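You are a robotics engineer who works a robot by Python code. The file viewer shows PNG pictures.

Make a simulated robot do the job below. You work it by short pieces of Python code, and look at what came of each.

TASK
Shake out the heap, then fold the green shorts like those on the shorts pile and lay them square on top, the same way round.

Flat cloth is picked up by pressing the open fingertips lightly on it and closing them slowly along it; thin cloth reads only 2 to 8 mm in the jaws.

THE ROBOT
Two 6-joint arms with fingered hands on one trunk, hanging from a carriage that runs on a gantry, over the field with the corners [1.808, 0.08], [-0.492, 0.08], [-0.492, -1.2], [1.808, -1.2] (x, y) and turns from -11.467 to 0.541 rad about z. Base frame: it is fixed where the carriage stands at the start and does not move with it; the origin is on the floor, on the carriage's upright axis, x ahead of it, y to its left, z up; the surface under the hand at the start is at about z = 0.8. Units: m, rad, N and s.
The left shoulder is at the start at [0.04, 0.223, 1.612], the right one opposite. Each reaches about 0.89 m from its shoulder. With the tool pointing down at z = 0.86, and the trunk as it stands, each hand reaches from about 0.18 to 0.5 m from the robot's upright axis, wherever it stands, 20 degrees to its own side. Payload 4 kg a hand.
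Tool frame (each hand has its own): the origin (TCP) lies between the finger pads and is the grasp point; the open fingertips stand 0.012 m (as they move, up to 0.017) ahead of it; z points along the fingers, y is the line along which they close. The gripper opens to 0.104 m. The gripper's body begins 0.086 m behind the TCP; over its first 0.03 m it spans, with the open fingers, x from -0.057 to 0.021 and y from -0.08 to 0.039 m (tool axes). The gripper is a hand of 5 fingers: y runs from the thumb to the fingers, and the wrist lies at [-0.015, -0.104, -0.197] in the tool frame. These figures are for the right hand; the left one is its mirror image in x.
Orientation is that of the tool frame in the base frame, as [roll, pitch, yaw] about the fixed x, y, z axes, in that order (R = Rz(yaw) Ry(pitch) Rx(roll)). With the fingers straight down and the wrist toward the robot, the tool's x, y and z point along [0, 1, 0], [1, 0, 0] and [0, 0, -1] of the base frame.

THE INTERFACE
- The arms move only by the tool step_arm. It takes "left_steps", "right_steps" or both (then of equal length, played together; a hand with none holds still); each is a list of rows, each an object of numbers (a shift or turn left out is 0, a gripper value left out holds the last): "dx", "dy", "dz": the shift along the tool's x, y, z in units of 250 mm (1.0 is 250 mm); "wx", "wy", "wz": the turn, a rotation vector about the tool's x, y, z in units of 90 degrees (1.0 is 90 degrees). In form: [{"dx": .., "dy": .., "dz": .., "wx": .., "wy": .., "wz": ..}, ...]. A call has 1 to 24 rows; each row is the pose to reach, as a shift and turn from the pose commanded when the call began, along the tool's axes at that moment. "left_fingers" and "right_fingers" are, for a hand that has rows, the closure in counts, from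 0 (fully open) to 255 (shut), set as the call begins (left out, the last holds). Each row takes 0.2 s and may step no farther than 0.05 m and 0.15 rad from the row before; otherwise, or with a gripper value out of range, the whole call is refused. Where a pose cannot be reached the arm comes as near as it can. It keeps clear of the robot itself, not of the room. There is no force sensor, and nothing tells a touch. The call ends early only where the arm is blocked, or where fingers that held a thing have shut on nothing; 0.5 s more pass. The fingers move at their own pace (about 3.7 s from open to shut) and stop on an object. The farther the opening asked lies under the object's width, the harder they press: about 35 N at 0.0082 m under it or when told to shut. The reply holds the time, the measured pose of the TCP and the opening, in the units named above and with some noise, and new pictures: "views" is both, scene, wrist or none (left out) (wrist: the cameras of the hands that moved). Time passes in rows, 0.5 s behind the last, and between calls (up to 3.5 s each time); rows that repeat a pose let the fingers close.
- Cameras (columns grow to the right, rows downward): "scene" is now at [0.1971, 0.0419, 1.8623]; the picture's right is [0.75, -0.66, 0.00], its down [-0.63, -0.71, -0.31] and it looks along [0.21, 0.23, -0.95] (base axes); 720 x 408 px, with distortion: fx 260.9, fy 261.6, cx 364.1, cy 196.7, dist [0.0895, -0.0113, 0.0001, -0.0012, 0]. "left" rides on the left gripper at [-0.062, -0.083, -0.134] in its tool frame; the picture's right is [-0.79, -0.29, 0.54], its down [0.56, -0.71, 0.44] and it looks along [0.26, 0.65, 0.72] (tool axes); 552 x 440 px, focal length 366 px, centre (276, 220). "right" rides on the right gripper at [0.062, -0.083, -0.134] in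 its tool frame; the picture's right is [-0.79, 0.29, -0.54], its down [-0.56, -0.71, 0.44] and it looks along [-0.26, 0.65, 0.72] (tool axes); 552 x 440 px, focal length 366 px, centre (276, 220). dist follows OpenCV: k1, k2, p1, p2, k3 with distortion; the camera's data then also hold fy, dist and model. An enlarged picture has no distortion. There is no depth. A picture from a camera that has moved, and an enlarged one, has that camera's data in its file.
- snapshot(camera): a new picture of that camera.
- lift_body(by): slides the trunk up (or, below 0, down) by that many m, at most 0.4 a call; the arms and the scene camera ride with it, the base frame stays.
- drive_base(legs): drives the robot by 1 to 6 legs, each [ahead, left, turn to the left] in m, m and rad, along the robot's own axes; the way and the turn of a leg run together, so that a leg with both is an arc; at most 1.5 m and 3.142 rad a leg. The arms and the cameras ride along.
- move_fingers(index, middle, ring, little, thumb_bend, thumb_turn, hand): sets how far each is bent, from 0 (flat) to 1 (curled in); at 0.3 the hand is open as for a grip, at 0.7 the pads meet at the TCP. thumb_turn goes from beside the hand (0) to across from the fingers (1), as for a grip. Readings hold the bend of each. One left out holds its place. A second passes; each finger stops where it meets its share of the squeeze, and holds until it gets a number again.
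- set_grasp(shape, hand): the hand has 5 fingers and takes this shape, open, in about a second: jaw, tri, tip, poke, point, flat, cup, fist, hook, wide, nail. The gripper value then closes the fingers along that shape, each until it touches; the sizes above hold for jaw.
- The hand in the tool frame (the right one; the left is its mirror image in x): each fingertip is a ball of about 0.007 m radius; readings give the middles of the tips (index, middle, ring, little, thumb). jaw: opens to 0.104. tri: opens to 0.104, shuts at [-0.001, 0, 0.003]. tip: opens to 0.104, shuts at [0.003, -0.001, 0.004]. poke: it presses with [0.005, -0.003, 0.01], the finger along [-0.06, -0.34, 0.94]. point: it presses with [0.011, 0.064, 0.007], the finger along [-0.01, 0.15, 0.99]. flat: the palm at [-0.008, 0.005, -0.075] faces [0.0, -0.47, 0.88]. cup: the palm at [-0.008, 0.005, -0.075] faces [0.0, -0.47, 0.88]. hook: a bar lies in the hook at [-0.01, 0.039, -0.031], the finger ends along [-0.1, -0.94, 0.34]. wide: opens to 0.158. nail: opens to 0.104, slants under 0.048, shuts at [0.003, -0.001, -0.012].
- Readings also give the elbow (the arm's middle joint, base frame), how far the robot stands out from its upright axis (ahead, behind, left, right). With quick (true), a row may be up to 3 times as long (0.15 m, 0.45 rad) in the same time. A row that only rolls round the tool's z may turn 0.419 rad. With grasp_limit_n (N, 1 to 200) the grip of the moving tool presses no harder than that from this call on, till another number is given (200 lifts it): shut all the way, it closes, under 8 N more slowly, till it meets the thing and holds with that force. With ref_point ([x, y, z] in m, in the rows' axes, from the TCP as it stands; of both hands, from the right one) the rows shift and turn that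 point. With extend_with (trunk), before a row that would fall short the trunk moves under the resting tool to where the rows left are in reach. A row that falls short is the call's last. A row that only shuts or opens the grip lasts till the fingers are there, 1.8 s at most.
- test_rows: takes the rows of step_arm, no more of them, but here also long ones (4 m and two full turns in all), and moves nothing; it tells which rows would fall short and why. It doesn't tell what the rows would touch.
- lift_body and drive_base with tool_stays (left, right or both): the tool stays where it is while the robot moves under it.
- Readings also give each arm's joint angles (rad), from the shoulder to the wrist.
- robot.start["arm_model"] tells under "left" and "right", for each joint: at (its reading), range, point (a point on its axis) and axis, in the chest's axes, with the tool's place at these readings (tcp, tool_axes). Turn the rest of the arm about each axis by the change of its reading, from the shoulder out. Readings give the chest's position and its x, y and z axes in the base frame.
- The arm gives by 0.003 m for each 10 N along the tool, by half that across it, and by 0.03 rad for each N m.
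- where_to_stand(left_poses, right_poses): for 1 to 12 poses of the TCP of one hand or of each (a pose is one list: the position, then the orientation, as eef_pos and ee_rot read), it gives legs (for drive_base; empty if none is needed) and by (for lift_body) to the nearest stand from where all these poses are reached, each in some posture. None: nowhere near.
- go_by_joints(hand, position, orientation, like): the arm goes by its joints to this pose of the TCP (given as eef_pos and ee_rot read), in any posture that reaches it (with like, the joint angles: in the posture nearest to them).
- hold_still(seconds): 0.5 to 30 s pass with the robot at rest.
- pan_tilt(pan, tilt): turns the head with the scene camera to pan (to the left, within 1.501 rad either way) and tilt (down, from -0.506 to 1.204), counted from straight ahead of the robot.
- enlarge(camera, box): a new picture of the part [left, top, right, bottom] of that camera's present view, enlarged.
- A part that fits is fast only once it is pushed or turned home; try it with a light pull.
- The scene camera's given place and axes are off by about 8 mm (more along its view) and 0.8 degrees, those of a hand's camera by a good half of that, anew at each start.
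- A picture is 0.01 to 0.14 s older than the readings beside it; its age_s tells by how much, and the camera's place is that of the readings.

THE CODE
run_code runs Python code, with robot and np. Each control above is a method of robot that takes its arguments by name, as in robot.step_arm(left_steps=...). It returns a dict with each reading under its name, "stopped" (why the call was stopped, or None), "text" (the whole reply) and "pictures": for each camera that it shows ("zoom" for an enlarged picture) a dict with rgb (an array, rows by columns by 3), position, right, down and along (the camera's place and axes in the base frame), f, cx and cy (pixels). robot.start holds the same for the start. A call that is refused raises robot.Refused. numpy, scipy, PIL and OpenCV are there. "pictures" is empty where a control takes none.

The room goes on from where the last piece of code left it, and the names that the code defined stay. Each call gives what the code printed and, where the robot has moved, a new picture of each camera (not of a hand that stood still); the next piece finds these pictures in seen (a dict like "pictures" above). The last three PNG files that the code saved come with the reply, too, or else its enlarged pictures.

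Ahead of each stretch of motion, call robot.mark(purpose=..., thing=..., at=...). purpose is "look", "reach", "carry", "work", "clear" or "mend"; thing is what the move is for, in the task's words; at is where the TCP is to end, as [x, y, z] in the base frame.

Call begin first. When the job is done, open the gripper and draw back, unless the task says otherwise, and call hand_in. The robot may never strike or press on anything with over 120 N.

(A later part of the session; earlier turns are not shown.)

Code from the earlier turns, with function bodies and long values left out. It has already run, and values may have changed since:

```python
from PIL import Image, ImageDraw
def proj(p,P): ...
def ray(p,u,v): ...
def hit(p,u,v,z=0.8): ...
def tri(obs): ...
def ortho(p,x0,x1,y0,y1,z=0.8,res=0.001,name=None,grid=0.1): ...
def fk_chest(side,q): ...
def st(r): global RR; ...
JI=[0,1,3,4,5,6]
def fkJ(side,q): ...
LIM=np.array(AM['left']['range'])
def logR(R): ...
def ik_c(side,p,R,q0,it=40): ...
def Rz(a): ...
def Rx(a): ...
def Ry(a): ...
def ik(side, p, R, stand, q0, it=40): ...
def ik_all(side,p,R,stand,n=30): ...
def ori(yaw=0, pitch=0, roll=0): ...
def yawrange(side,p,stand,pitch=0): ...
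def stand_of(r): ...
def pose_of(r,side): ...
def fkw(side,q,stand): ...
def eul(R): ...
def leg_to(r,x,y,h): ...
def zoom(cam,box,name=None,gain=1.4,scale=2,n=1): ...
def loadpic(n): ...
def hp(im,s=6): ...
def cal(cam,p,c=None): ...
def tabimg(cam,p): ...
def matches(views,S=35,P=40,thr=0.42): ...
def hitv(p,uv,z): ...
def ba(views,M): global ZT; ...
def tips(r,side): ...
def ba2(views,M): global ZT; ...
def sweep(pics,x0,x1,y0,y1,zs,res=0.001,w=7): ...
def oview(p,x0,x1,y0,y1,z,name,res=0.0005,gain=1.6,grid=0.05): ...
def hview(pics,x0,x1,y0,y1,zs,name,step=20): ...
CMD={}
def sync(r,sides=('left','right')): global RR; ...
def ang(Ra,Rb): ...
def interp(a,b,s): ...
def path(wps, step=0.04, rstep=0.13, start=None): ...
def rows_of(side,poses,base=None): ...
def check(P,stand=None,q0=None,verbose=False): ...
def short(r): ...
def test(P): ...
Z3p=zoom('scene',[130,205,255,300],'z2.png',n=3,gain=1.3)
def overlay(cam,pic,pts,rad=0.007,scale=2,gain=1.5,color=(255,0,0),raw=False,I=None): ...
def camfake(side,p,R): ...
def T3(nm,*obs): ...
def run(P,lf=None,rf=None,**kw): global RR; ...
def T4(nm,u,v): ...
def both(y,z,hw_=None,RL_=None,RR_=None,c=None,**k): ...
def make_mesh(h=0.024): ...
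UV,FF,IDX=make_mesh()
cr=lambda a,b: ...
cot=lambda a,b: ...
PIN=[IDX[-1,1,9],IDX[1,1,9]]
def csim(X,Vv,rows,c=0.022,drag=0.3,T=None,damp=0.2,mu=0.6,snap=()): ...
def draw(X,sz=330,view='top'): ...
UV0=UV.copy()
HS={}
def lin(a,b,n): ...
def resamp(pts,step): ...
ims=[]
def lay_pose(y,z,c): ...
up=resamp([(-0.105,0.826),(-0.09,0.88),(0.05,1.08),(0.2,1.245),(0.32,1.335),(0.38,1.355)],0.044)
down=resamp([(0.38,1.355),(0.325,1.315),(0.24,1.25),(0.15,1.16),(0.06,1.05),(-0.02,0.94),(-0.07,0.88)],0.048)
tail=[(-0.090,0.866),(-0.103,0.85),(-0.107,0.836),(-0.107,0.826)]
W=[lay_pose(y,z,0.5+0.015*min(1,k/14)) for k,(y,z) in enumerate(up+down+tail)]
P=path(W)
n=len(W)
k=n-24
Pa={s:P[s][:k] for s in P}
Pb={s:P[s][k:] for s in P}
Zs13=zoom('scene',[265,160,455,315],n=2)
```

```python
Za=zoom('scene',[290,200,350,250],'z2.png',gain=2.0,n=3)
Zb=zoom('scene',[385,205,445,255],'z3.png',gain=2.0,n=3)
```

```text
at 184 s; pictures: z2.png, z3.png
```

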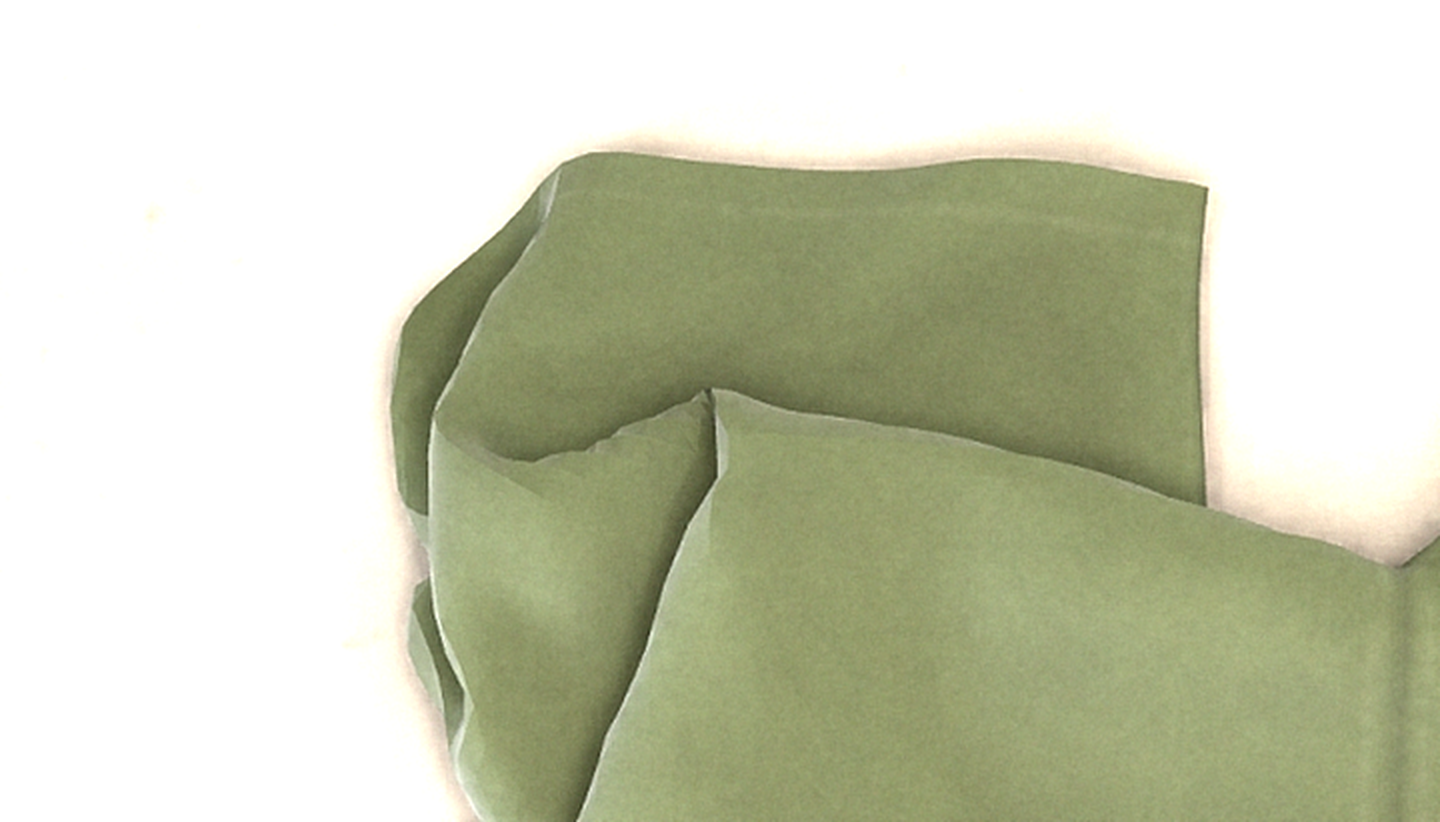

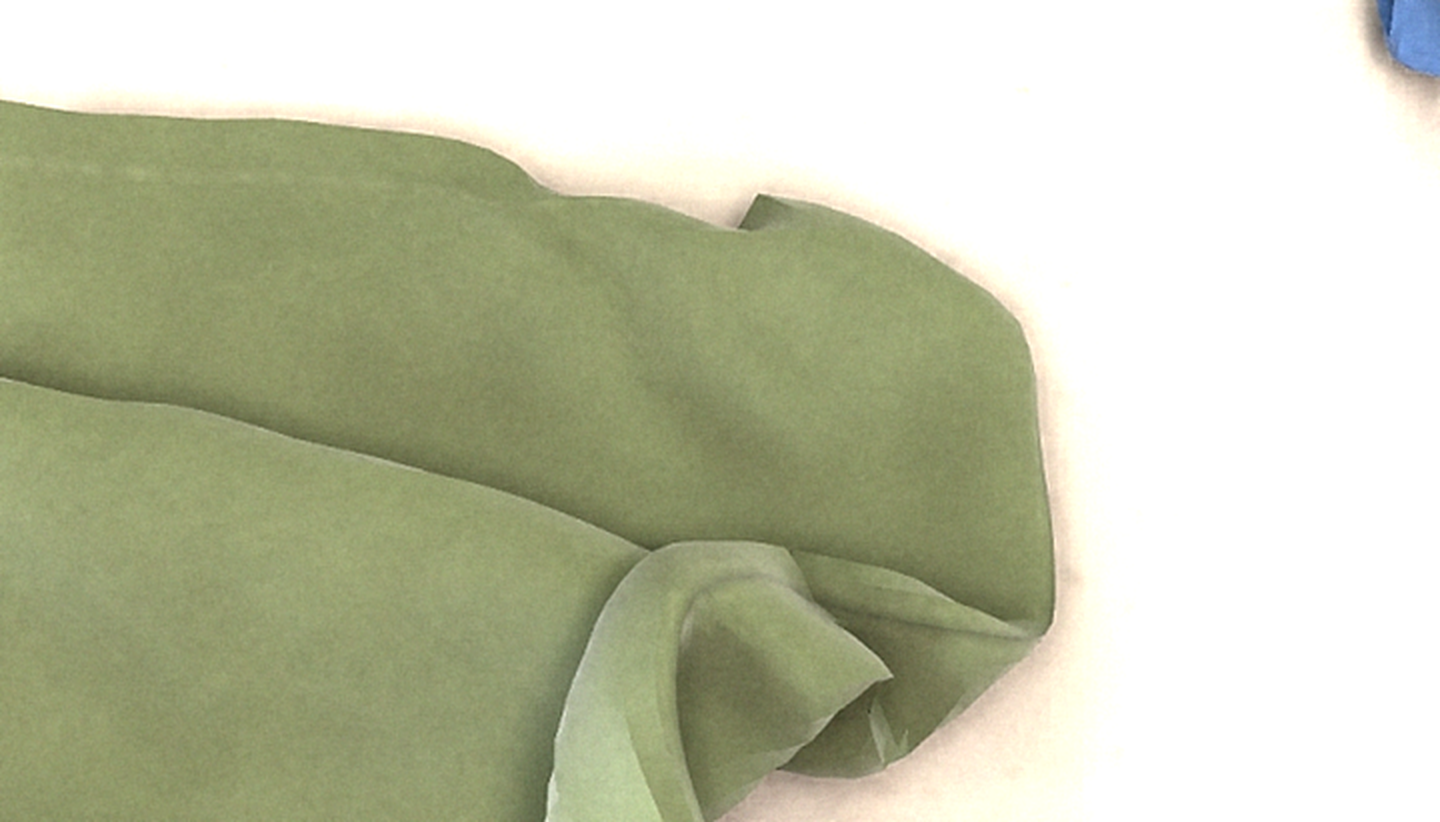

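```python
robot.mark(purpose='mend',thing='the green shorts: lift and shake the tucks out of the hems',at=[0.345,0.26,1.42])
up=resamp([(-0.107,0.826),(-0.09,0.88),(0.06,1.05),(0.19,1.22),(0.24,1.31),(0.26,1.42)],0.04)
P=path([lay_pose(y,z,0.515) for y,z in up]);check(P);r=run(P)
r=robot.hold_still(seconds=2);RR=r
Za=zoom('scene',[275,130,465,240],'z.png',gain=1.6)
Zb=zoom('scene',[275,160,355,225],'z2.png',gain=1.8)
Zc=zoom('scene',[375,160,455,225],'z3.png',gain=1.8)
```

```text
left 18 rows; bad [] maxjump 0.19 margin 0.39 end [ 0.679  0.418  0.     1.854  1.609 -1.483 -0.562]
right 18 rows; bad [] maxjump 0.20 margin 0.45 end [ 0.696  0.477  0.     1.796  1.684 -1.487 -0.61 ]
t 188.3 stopped None | L [0.345, 0.2593, 1.4193] 0.0 | R [0.6849, 0.2589, 1.4186] 0.0 | chest [0.4995, -0.3001, 1.5298]
at 193 s; pictures: scene, right, left, z.png, z2.png, z3.png
```

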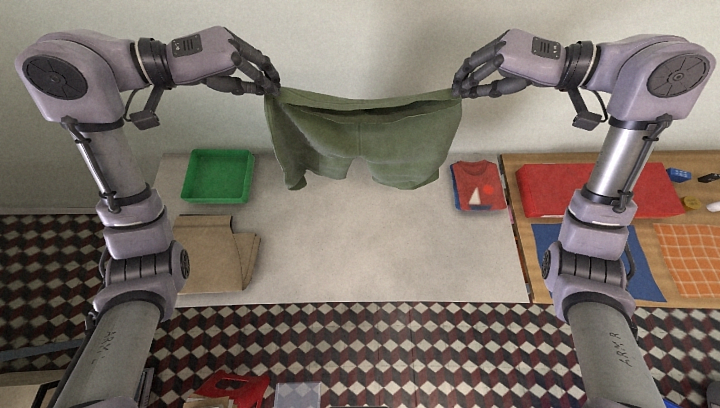

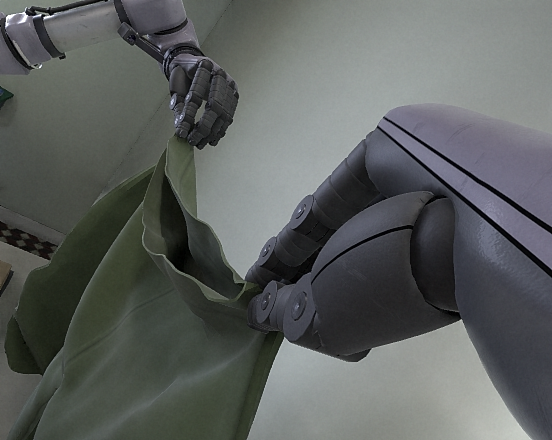

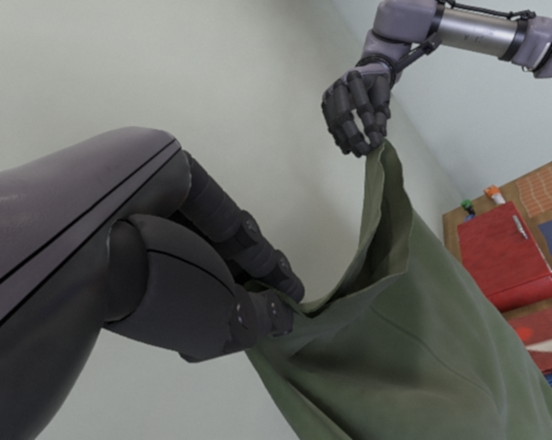

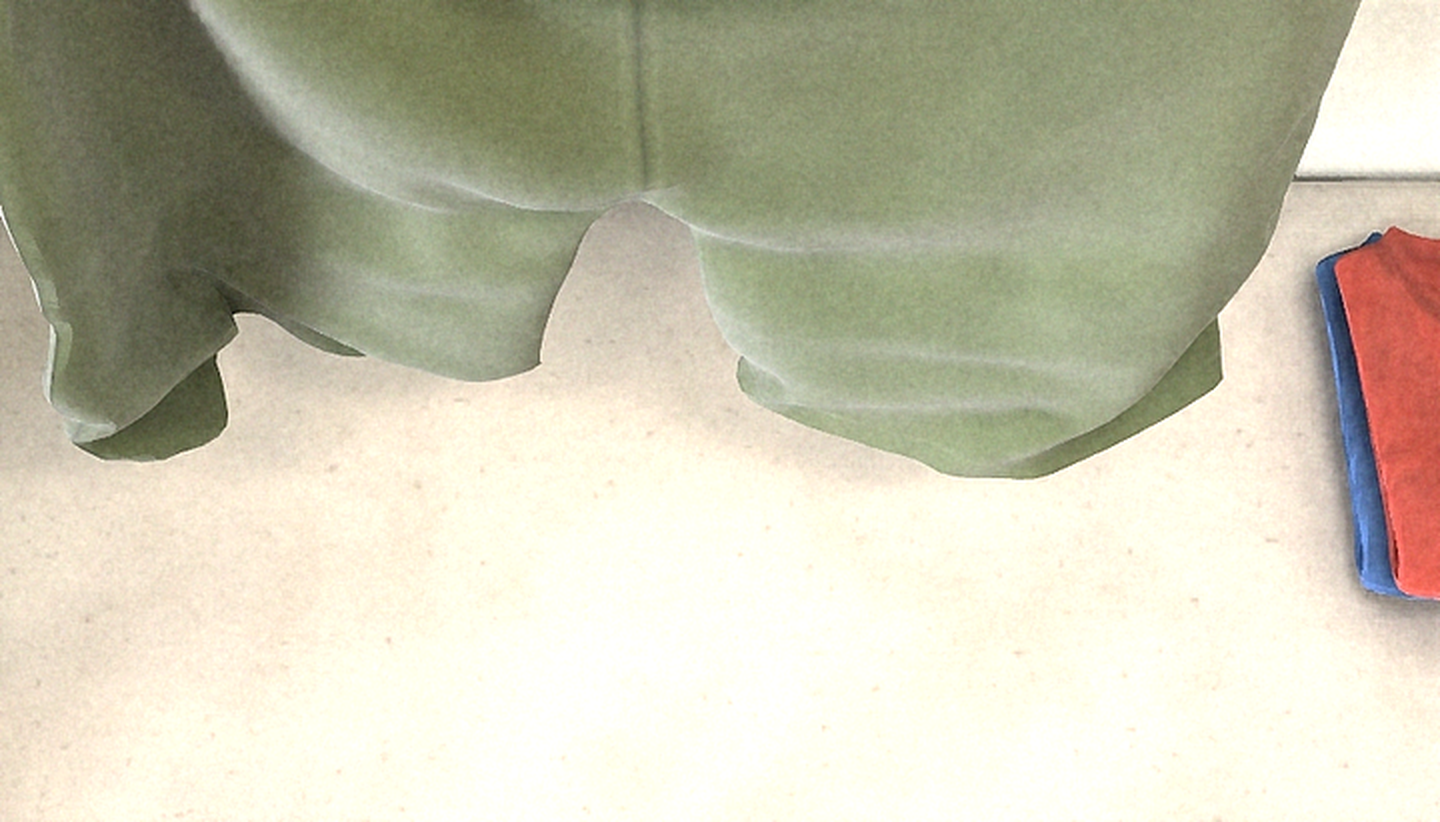

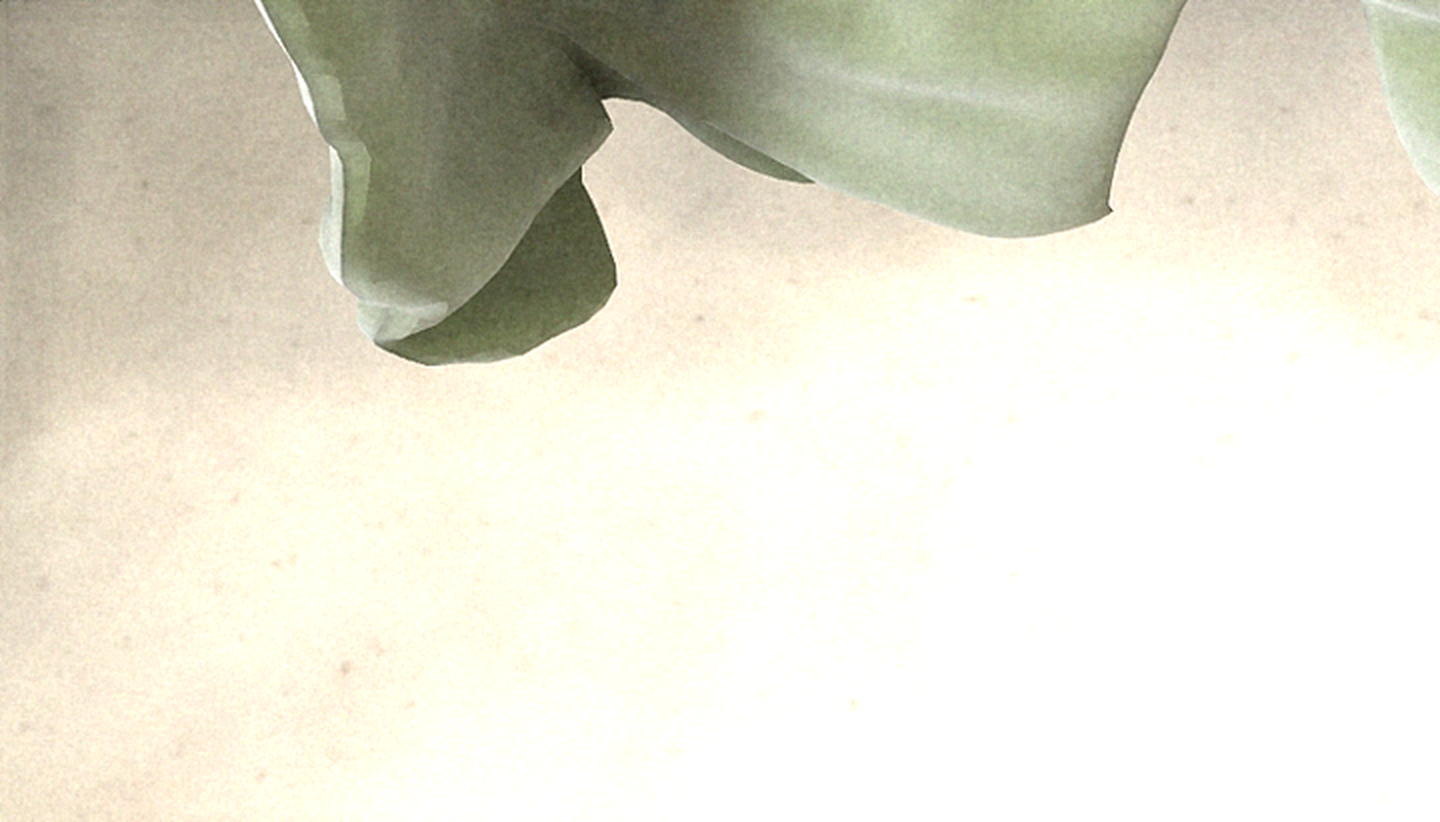

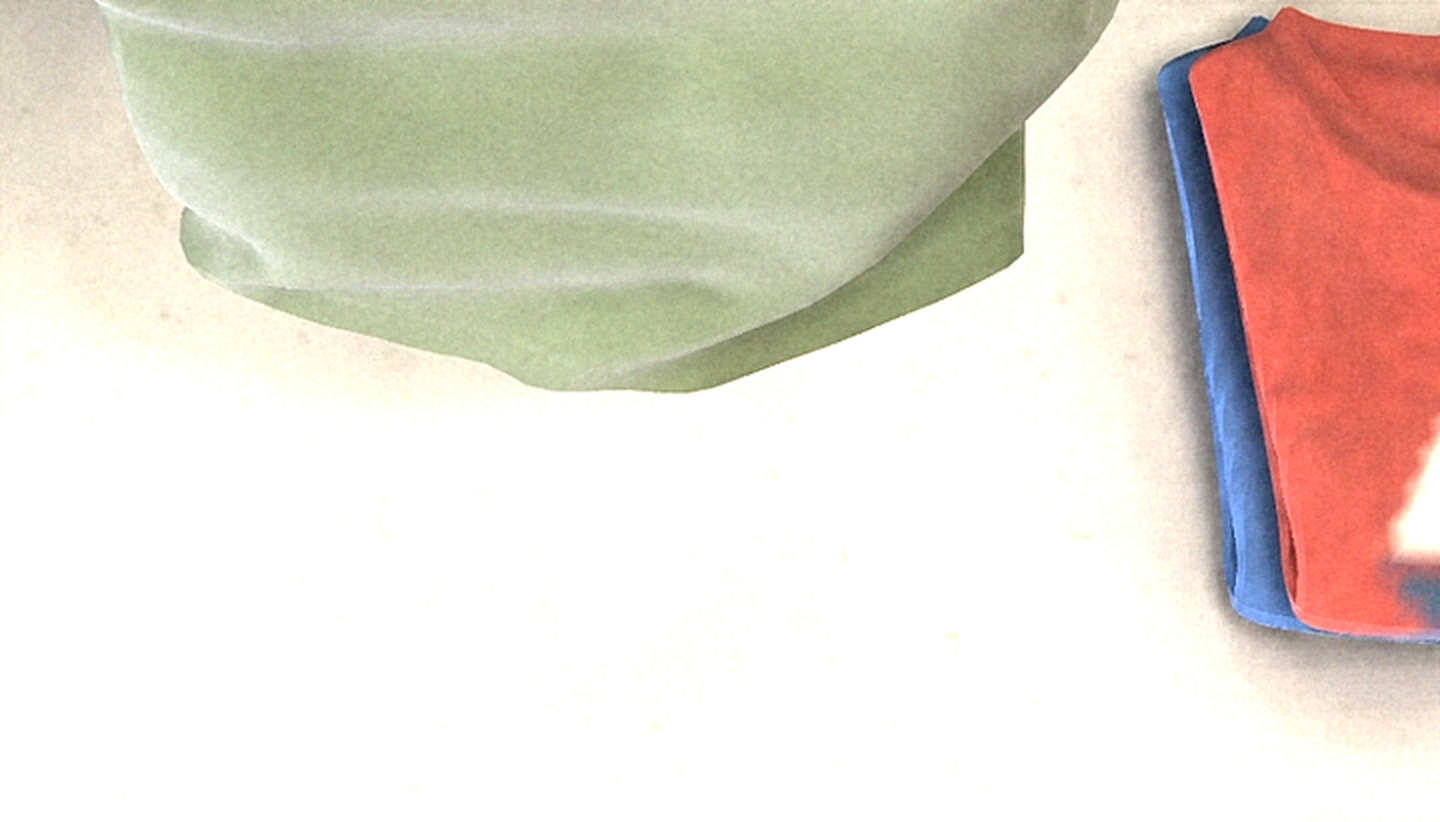

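```python
Zr=zoom('right',[0,250,110,440],'z.png',gain=3.0,scale=2.2)
```

```text
at 196 s; pictures: z.png
```

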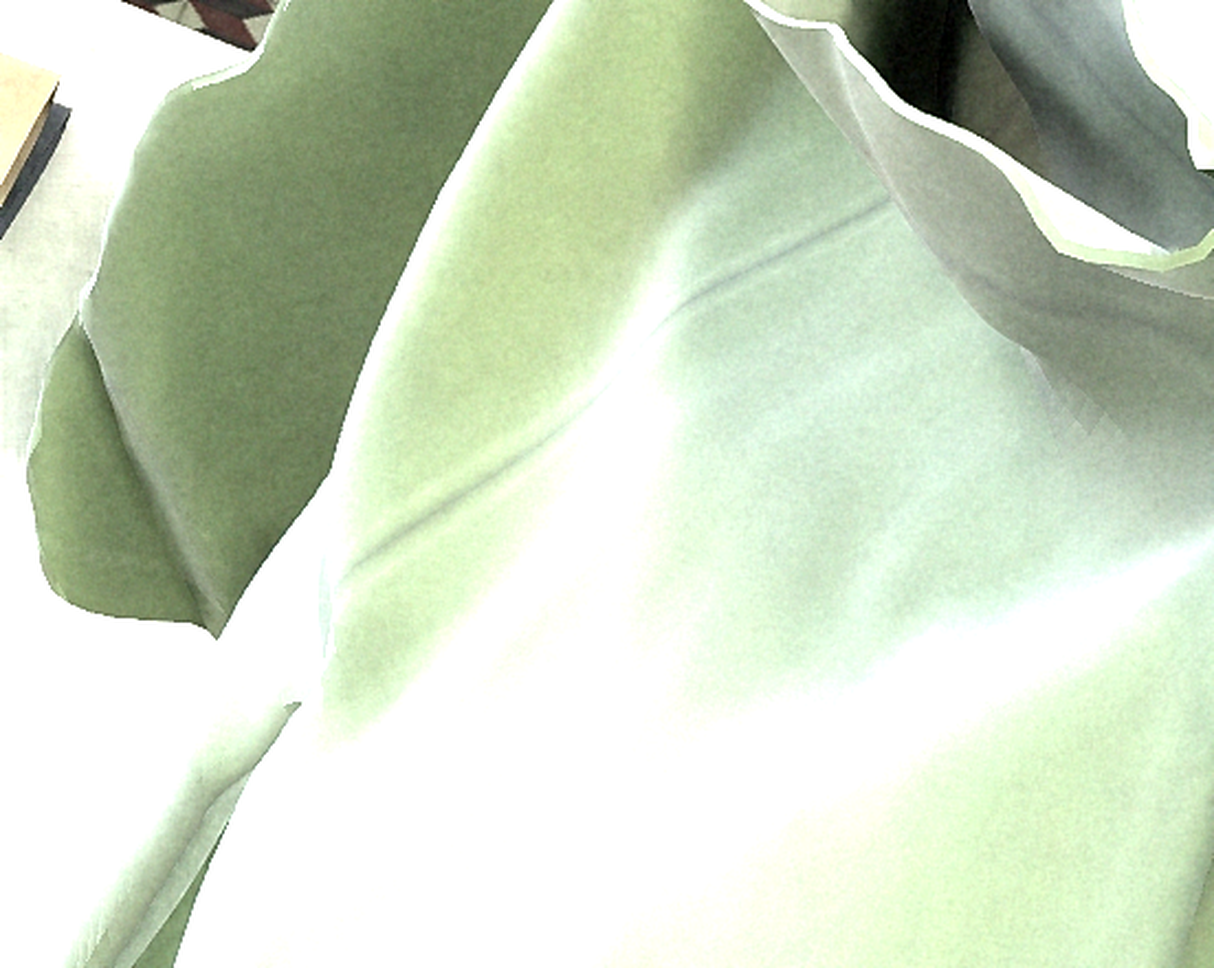

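```python
seq=[(-0.07,0.0)]+[(0.05,0.025),(-0.08,-0.025)]*5+[(0.0,0.0),(0,0)]
P={s:[(CMD[s][0]+[0,dy,dz],CMD[s][1]) for dy,dz in seq] for s in ['left','right']}
check(P)
r=run(P,quick=True);r=robot.hold_still(seconds=2);RR=r
Za=zoom('scene',[275,130,465,240],'z.png',gain=1.6)
Zr=zoom('right',[0,250,110,440],'z2.png',gain=2.2,scale=1.6)
```

```text
left 13 rows; bad [] maxjump 0.53 margin 0.36 end [ 0.679  0.418  0.     1.854  1.609 -1.483 -0.562]
right 13 rows; bad [] maxjump 0.53 margin 0.42 end [ 0.696  0.476  0.     1.796  1.684 -1.487 -0.61 ]
t 200.6 stopped None | L [0.3454, 0.2599, 1.4198] 0.0 | R [0.6848, 0.2606, 1.4186] 0.0 | chest [0.4995, -0.2995, 1.5299]
at 204 s; pictures: scene, z.png, z2.png
```

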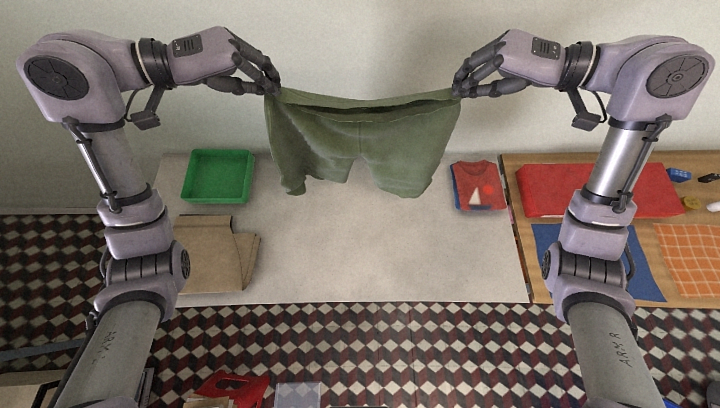

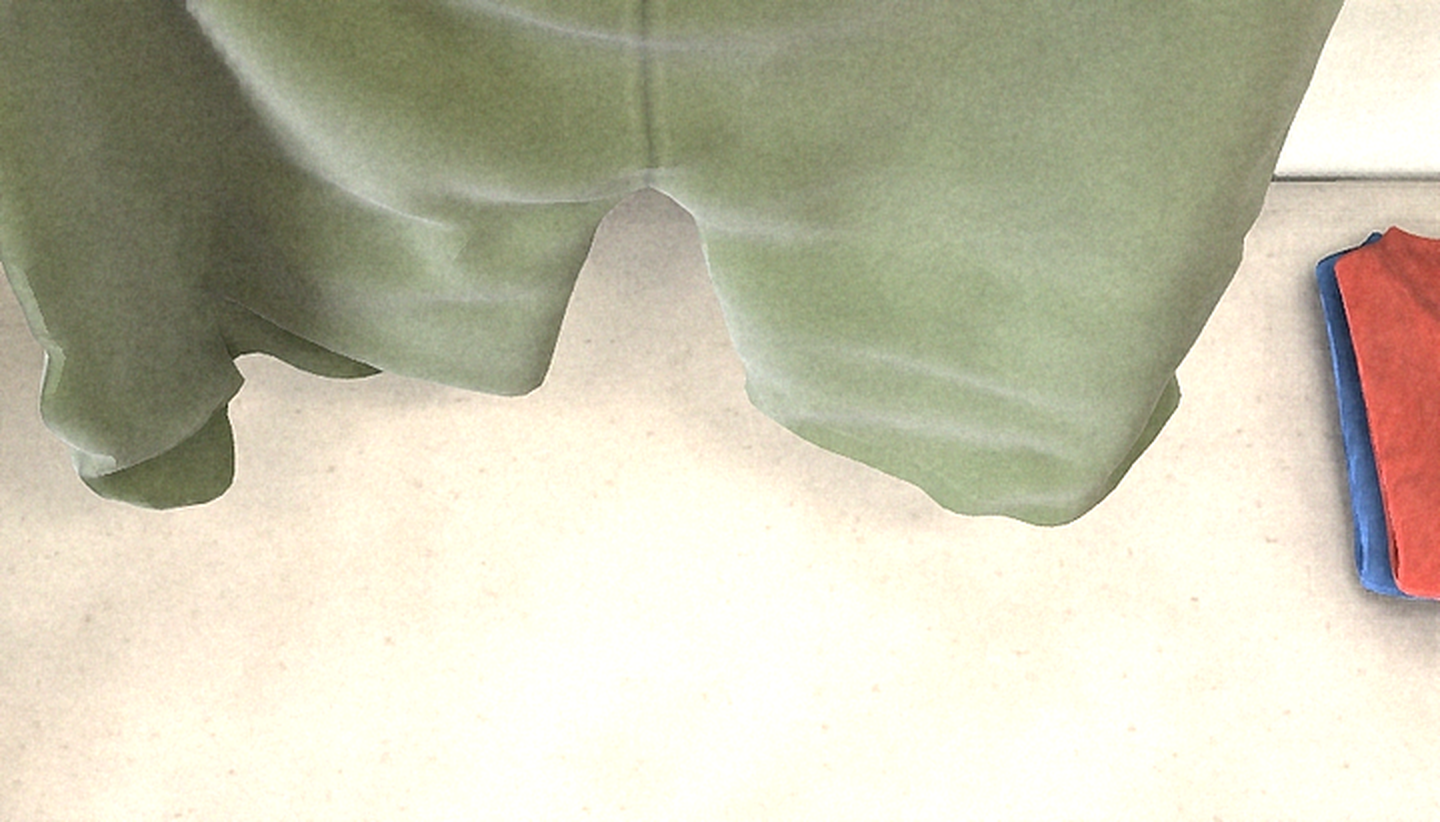

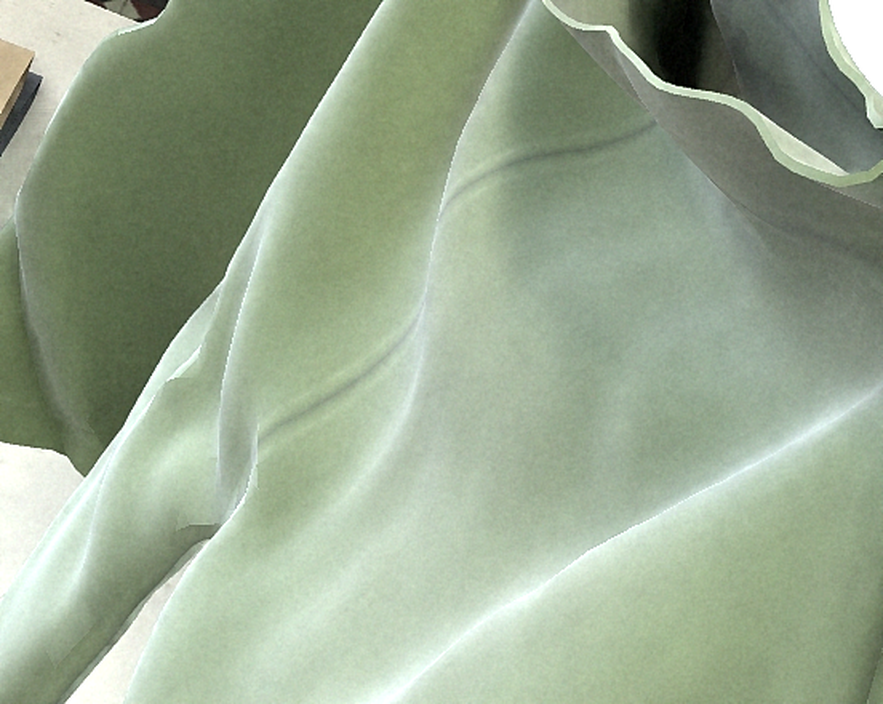

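```python
robot.mark(purpose='work',thing='the green shorts: lay them flat',at=[0.345,-0.107,0.826])
r=robot.hold_still(seconds=3);RR=r
P=path([lay_pose(0.26+0.115*s,1.42-0.115*s,0.515) for s in (1-np.cos(np.linspace(0,np.pi,11)[1:]))/2]);check(P);r=run(P)
dn=resamp([(0.375,1.305),(0.352,1.265),(0.10,1.025),(-0.03,0.897),(-0.07,0.875)],0.029)
P=path([lay_pose(y,z,0.515) for y,z in dn]);print(len(dn));check(P);r=run(P)
Zs13=zoom('scene',[265,160,455,315],n=1)
oview(cal('scene',Zs13),0.15,0.85,-0.16,0.46,0.803,'o.png',res=0.0006,gain=1.5)
```

```text
left 10 rows; bad [] maxjump 0.11 margin 0.43 end [ 0.875  0.239  0.     1.127  1.46  -1.514 -1.103]
right 10 rows; bad [] maxjump 0.12 margin 0.46 end [ 0.92   0.271  0.     1.035  1.491 -1.547 -1.157]
t 210.1 stopped None | L [0.3458, 0.3748, 1.3047] 0.0 | R [0.6845, 0.3747, 1.3032] 0.0 | chest [0.4995, -0.2998, 1.5299]
22
left 22 rows; bad [] maxjump 0.08 margin 0.39 end [-0.31   0.198  0.     1.549  1.27  -1.342 -1.823]
right 22 rows; bad [] maxjump 0.09 margin 0.45 end [-0.289  0.263  0.     1.511  1.336 -1.357 -1.85 ]
t 215.2 stopped None | L [0.3453, -0.0691, 0.8743] 0.0 | R [0.685, -0.0701, 0.8731] 0.0 | chest [0.4996, -0.2994, 1.5299]
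at 216 s; pictures: scene, right, left, o.png
```

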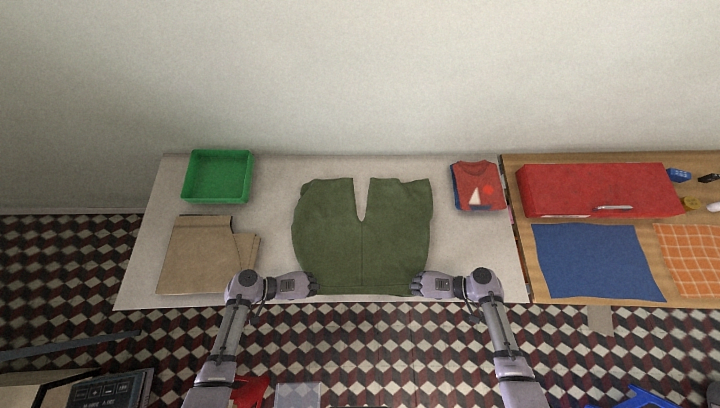

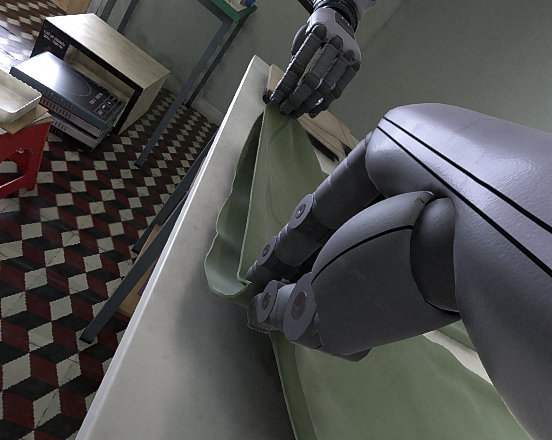

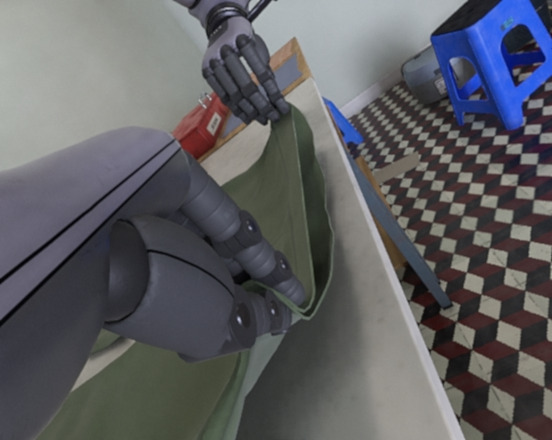

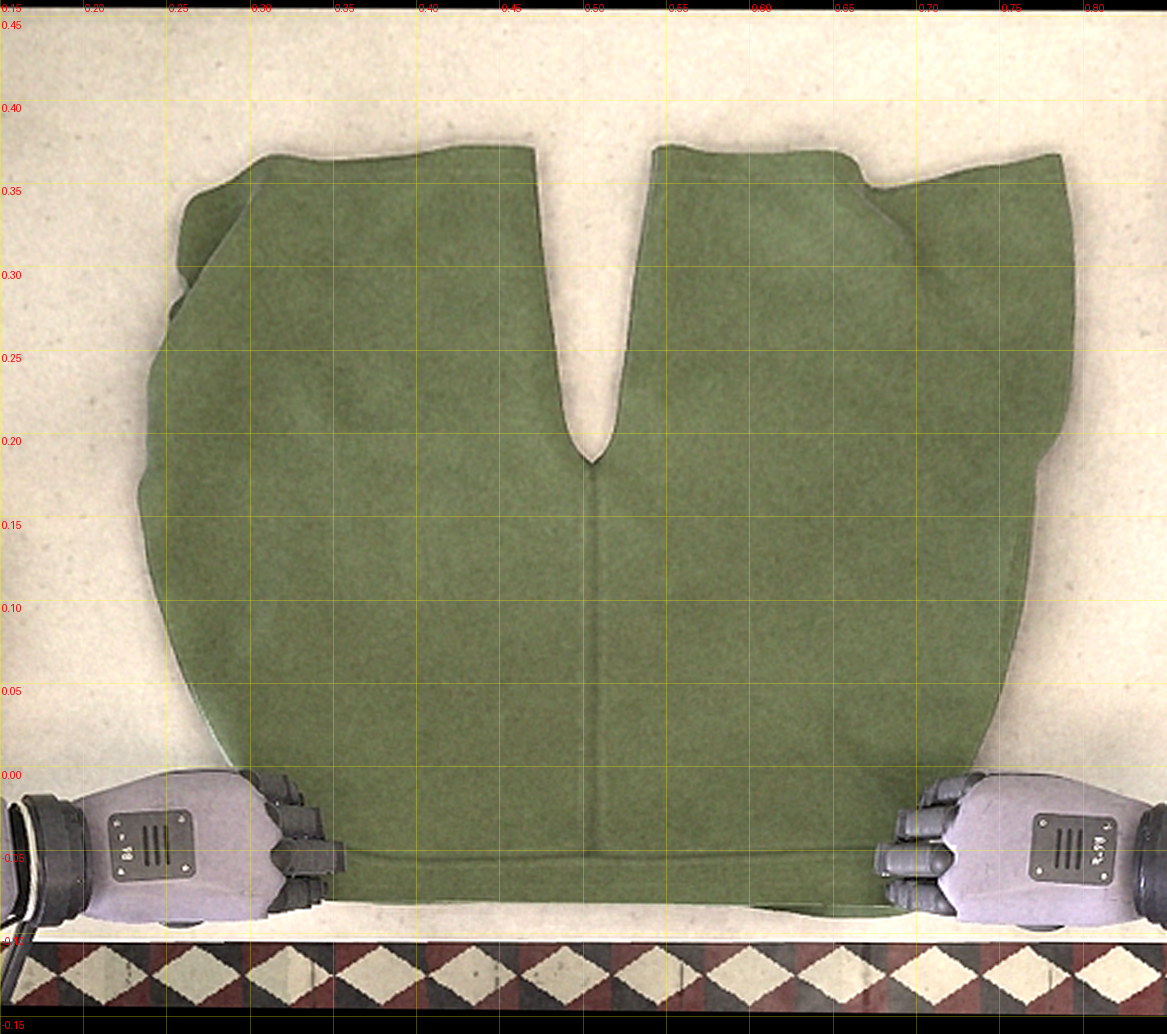

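```python
P=path([lay_pose(y,z,0.515) for y,z in [(-0.085,0.866),(-0.098,0.856),(-0.107,0.844),(-0.110,0.833),(-0.110,0.824)]]);r=run(P)
Zs13=zoom('scene',[265,160,455,315],n=2)
oview(cal('scene',Zs13),0.15,0.85,-0.16,0.42,0.803,'o.png',res=0.0006,gain=1.5)
Za=zoom('scene',[280,175,345,235],'z2.png',gain=2.0,n=3)
```

```text
t 217.0 stopped None | L [0.3451, -0.1099, 0.8237] 0.0 | R [0.6853, -0.1098, 0.8226] 0.0 | chest [0.4995, -0.2997, 1.5299]
at 217 s; pictures: scene, right, left, o.png, z2.png
```

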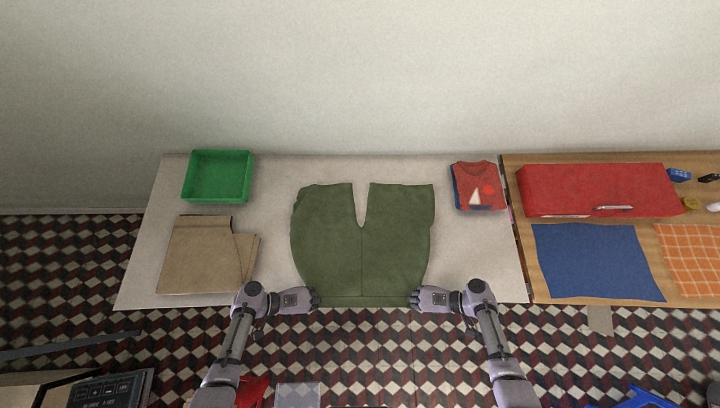

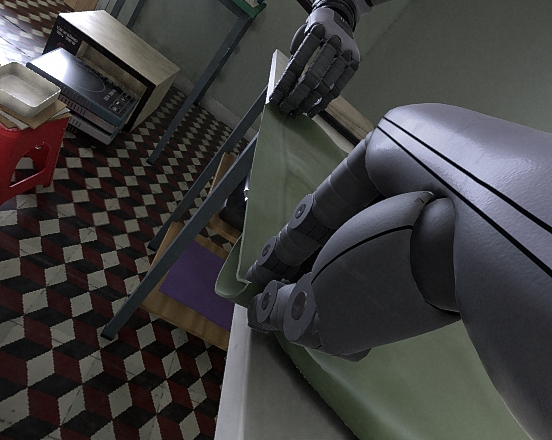

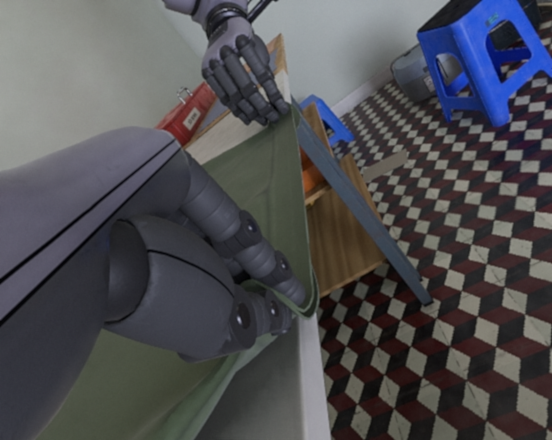

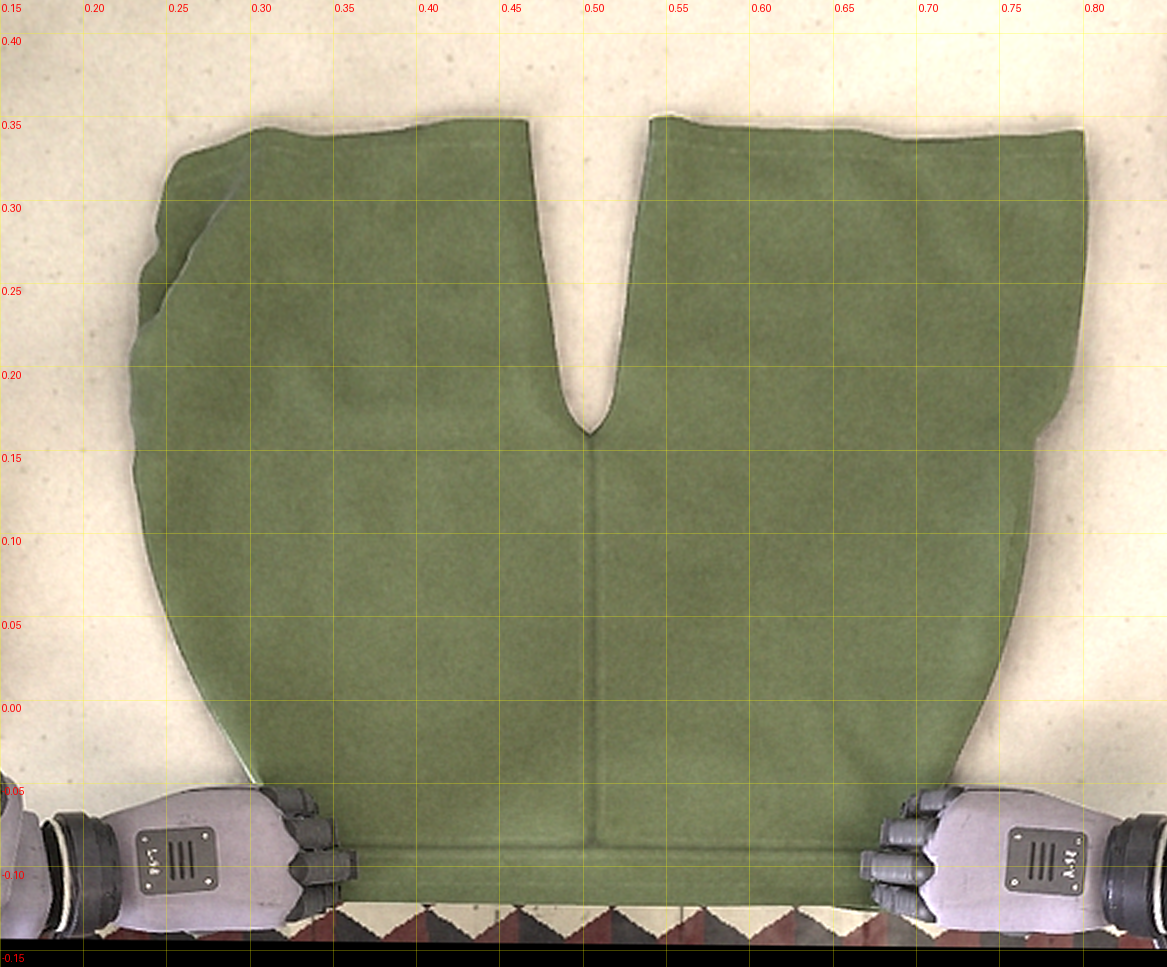

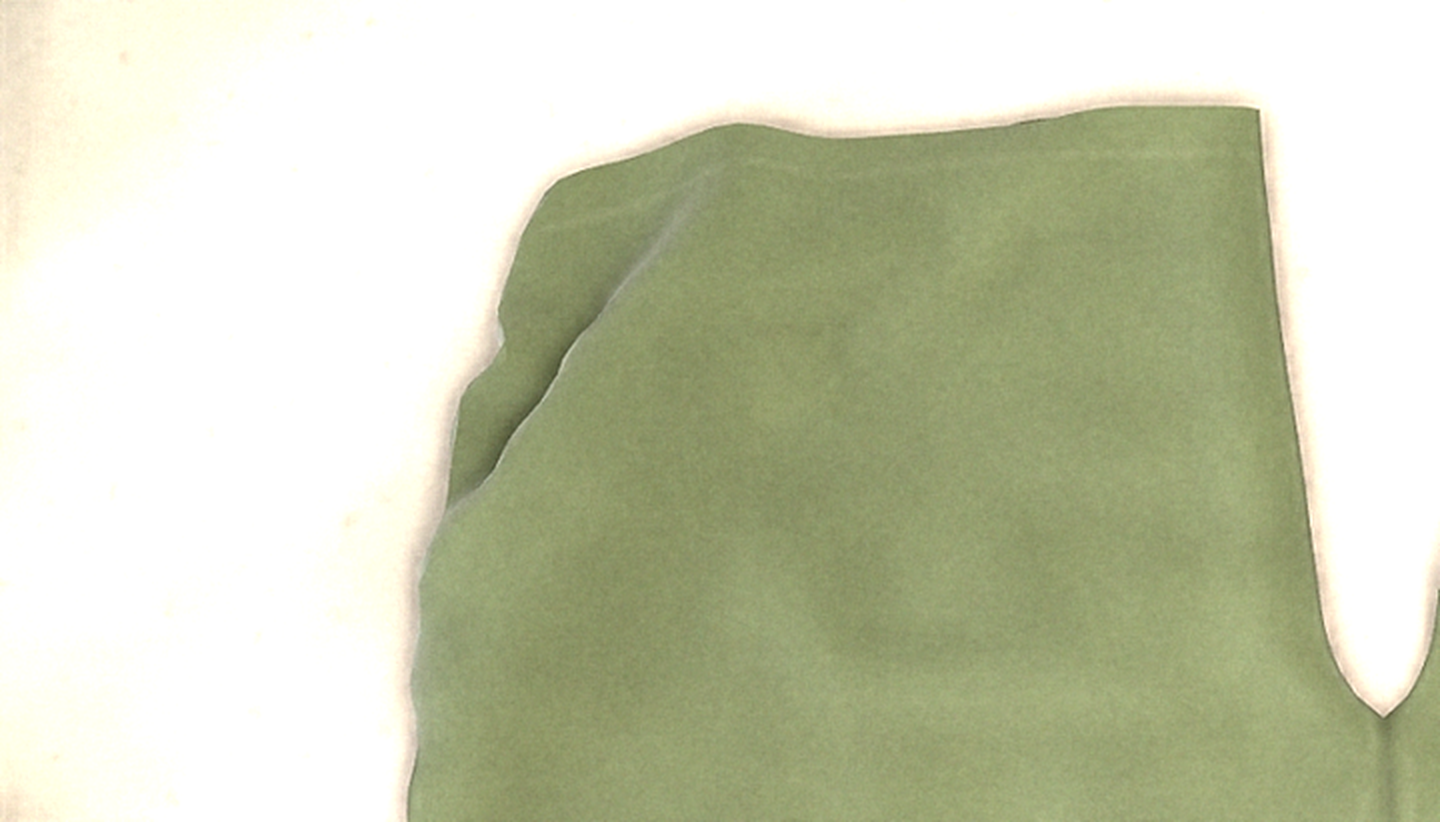

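```python
def seedq(side,p,R,sd):
    s=1 if side=='right' else -1
    for sdq in [[0.0,0.1,0,1.6,0.2*s,-0.9,-0.2*s],[-0.3,0.3,0,1.9,0.6*s,-0.9,-0.3*s]]:
        if side=='left':sdq=[sdq[0],sdq[1],0,sdq[3],abs(sdq[4]),sdq[5],-abs(sdq[6])]
        q,e=ik(side,p,R,sd,sdq,60)
        if e<1e-3 and q[5]<0:return q
    return None
def marg(q):return np.minimum(q-LIM[:,0],LIM[:,1]-q)[JI].min()
def wo(deg,pt=0,rl=0):return ori(deg-90,pt,rl)   # tool y heading in the world
res=[]
for h in [0,10,20,30]:
 for bx in [-0.05,0.0,0.05]:
  for by in [0.07,0.03,-0.01,-0.05,-0.1]:
   for zc in [1.40,1.46]:
    m=9;ymax=0
    for dxb,L,R_ in [(0,([0.265,0.30,0.807],wo(-10,5)),([0.335,-0.088,0.807],wo(15,5))),(0,([0.42,0.30,1.0],wo(-5,0)),([0.42,-0.088,0.93],wo(10,0))),(0.2,([0.745,0.30,0.82],wo(5,-10)),([0.668,-0.088,0.82],wo(0,-10)))]:
        sd=(bx+dxb,by,zc,np.radians(h))
        for s,(p,R) in [('left',L),('right',R_)]:
            q=seedq(s,p,R,sd)
            if q is None:m=-1;break
            m=min(m,marg(q));ymax=max(ymax,fkw(s,q,sd)[2][:,1].max())
        if m<0:break
    if m>0:res.append((round(m,2),h,bx,by,zc,round(ymax,2)))
for x in sorted(res,reverse=True)[:25]:print(x)
```

```text
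at 217 s; pictures: none, as the robot has not moved
```

```python
def evalst(h,bx,by,zc,dxb2=0.2,ptE=-10):
    out=[]
    for dxb,L,R_ in [(0,([0.265,0.30,0.807],wo(-10,5)),([0.335,-0.088,0.807],wo(20,5))),(0,([0.42,0.30,1.0],wo(-5,5)),([0.42,-0.088,0.93],wo(20,5))),(dxb2,([0.745,0.30,0.82],wo(-5,ptE)),([0.668,-0.088,0.82],wo(15,ptE)))]:
        sd=(bx+dxb,by,zc,np.radians(h))
        for s,(p,R) in [('left',L),('right',R_)]:
            q=seedq(s,p,R,sd)
            out.append('   --    ' if q is None else '%.2f/%.2f'%(marg(q),fkw(s,q,sd)[2][:,1].max()))
    return ' '.join(out)
for h,bx,by,zc in [(0,0.0,0.07,1.46),(0,-0.03,0.07,1.40),(10,0,0.05,1.46),(10,0,0.05,1.40),(15,0,0.03,1.46),(20,0,0.02,1.46),(20,0.03,0.02,1.42),(30,0.03,-0.02,1.42)]:
    print(h,bx,by,zc,evalst(h,bx,by,zc),'|',evalst(h,bx,by,zc,0.28,-5)[-20:])
```

```text
0 0.0 0.07 1.46 0.14/0.34    --     0.05/0.33    --     0.13/0.32    --     |  0.12/0.32    --    
0 -0.03 0.07 1.4 0.12/0.34    --     0.04/0.33    --     0.12/0.32    --     |  0.11/0.32    --    
10 0 0.05 1.46 0.12/0.34 0.03/-0.09    --     0.03/-0.09 0.02/0.32 0.08/-0.09 | 0.02/0.32 0.02/-0.09
10 0 0.05 1.4 0.09/0.34    --        --        --     0.00/0.32 0.06/-0.09 |     --        --    
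15 0 0.03 1.46 0.13/0.34 0.02/-0.11    --     0.04/-0.11    --     0.10/-0.11 |    --     0.03/-0.11
20 0 0.02 1.46 0.10/0.34 0.03/-0.11    --     0.08/-0.11    --     0.15/-0.11 |    --     0.06/-0.11
20 0.03 0.02 1.42 0.11/0.34    --        --        --        --     0.11/-0.11 |     --        --    
30 0.03 -0.02 1.42 0.10/0.34    --        --        --        --     0.16/-0.11 |     --        --
at 217 s; pictures: none, as the robot has not moved
```

```python
def evalst(h,bx,by,zc,dxb2=0.2):
    out=[];mm=9
    for dxb,L,R_ in [(0,([0.265,0.30,0.807],wo(-12,5,-8)),([0.335,-0.088,0.807],wo(15,5,8))),(0,([0.41,0.30,1.0],wo(-5,5,-20)),([0.41,-0.088,0.93],wo(10,5,20))),(dxb2,([0.745,0.30,0.82],wo(0,-10,-15)),([0.668,-0.088,0.82],wo(0,-10,15)))]:
        sd=(bx+dxb,by,zc,np.radians(h))
        for s,(p,R) in [('left',L),('right',R_)]:
            q=seedq(s,p,R,sd);mm=min(mm,-1 if q is None else marg(q))
            out.append('   --    ' if q is None else '%.2f/%.2f'%(marg(q),fkw(s,q,sd)[2][:,1].max()))
    return mm,' '.join(out)
res=[]
for h in [0,5,10,15,20]:
 for bx in [-0.03,0.02]:
  for by in [0.075,0.05,0.025,0.0]:
   for zc in [1.41,1.46]:
    m,o=evalst(h,bx,by,zc);res.append((round(m,2),h,bx,by,zc,o))
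for x in sorted(res,reverse=True)[:14]:print(x)
```

```text
(np.float64(0.12), 5, -0.03, 0.075, 1.46, '0.18/0.37 0.12/-0.07 0.22/0.39 0.23/-0.07 0.13/0.37 0.15/-0.07')
(np.float64(0.11), 5, 0.02, 0.075, 1.46, '0.20/0.37 0.11/-0.07 0.24/0.39 0.22/-0.07 0.13/0.37 0.13/-0.07')
(np.float64(0.11), 5, -0.03, 0.075, 1.41, '0.17/0.37 0.11/-0.07 0.22/0.39 0.24/-0.07 0.12/0.37 0.14/-0.07')
(np.float64(0.08), 10, -0.03, 0.05, 1.41, '0.19/0.37 0.08/-0.09 0.19/0.39 0.24/-0.09 0.09/0.37 0.16/-0.09')
(np.float64(0.08), 5, 0.02, 0.075, 1.41, '0.19/0.37 0.08/-0.07 0.25/0.39 0.22/-0.07 0.12/0.37 0.12/-0.07')
(np.float64(0.07), 10, 0.02, 0.05, 1.46, '0.23/0.37 0.07/-0.09 0.23/0.39 0.20/-0.09 0.10/0.37 0.14/-0.09')
(np.float64(0.07), 0, -0.03, 0.075, 1.46, '0.23/0.37 0.07/-0.08 0.34/0.39 0.14/-0.08 0.20/0.37 0.08/-0.08')
(np.float64(0.06), 15, -0.03, 0.025, 1.41, '0.21/0.37 0.06/-0.11 0.16/0.39 0.24/-0.11 0.06/0.37 0.18/-0.11')
(np.float64(0.06), 10, 0.02, 0.075, 1.46, '0.15/0.37 0.15/-0.07 0.12/0.39 0.31/-0.07 0.06/0.37 0.20/-0.07')
(np.float64(0.06), 0, 0.02, 0.075, 1.46, '0.23/0.37 0.06/-0.08 0.33/0.39 0.13/-0.08 0.20/0.37 0.06/-0.08')
(np.float64(0.05), 10, -0.03, 0.075, 1.41, '0.11/0.37 0.17/-0.07 0.08/0.39 0.36/-0.07 0.05/0.37 0.23/-0.07')
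(np.float64(0.05), 5, -0.03, 0.05, 1.46, '0.25/0.37 0.05/-0.10 0.32/0.39 0.14/-0.10 0.17/0.37 0.10/-0.10')
(np.float64(0.04), 15, 0.02, 0.05, 1.46, '0.18/0.37 0.11/-0.09 0.11/0.39 0.29/-0.09 0.04/0.37 0.21/-0.09')
(np.float64(0.04), 15, 0.02, 0.025, 1.46, '0.25/0.37 0.04/-0.11 0.21/0.39 0.18/-0.11 0.08/0.37 0.15/-0.11')
at 217 s; pictures: none, as the robot has not moved
```

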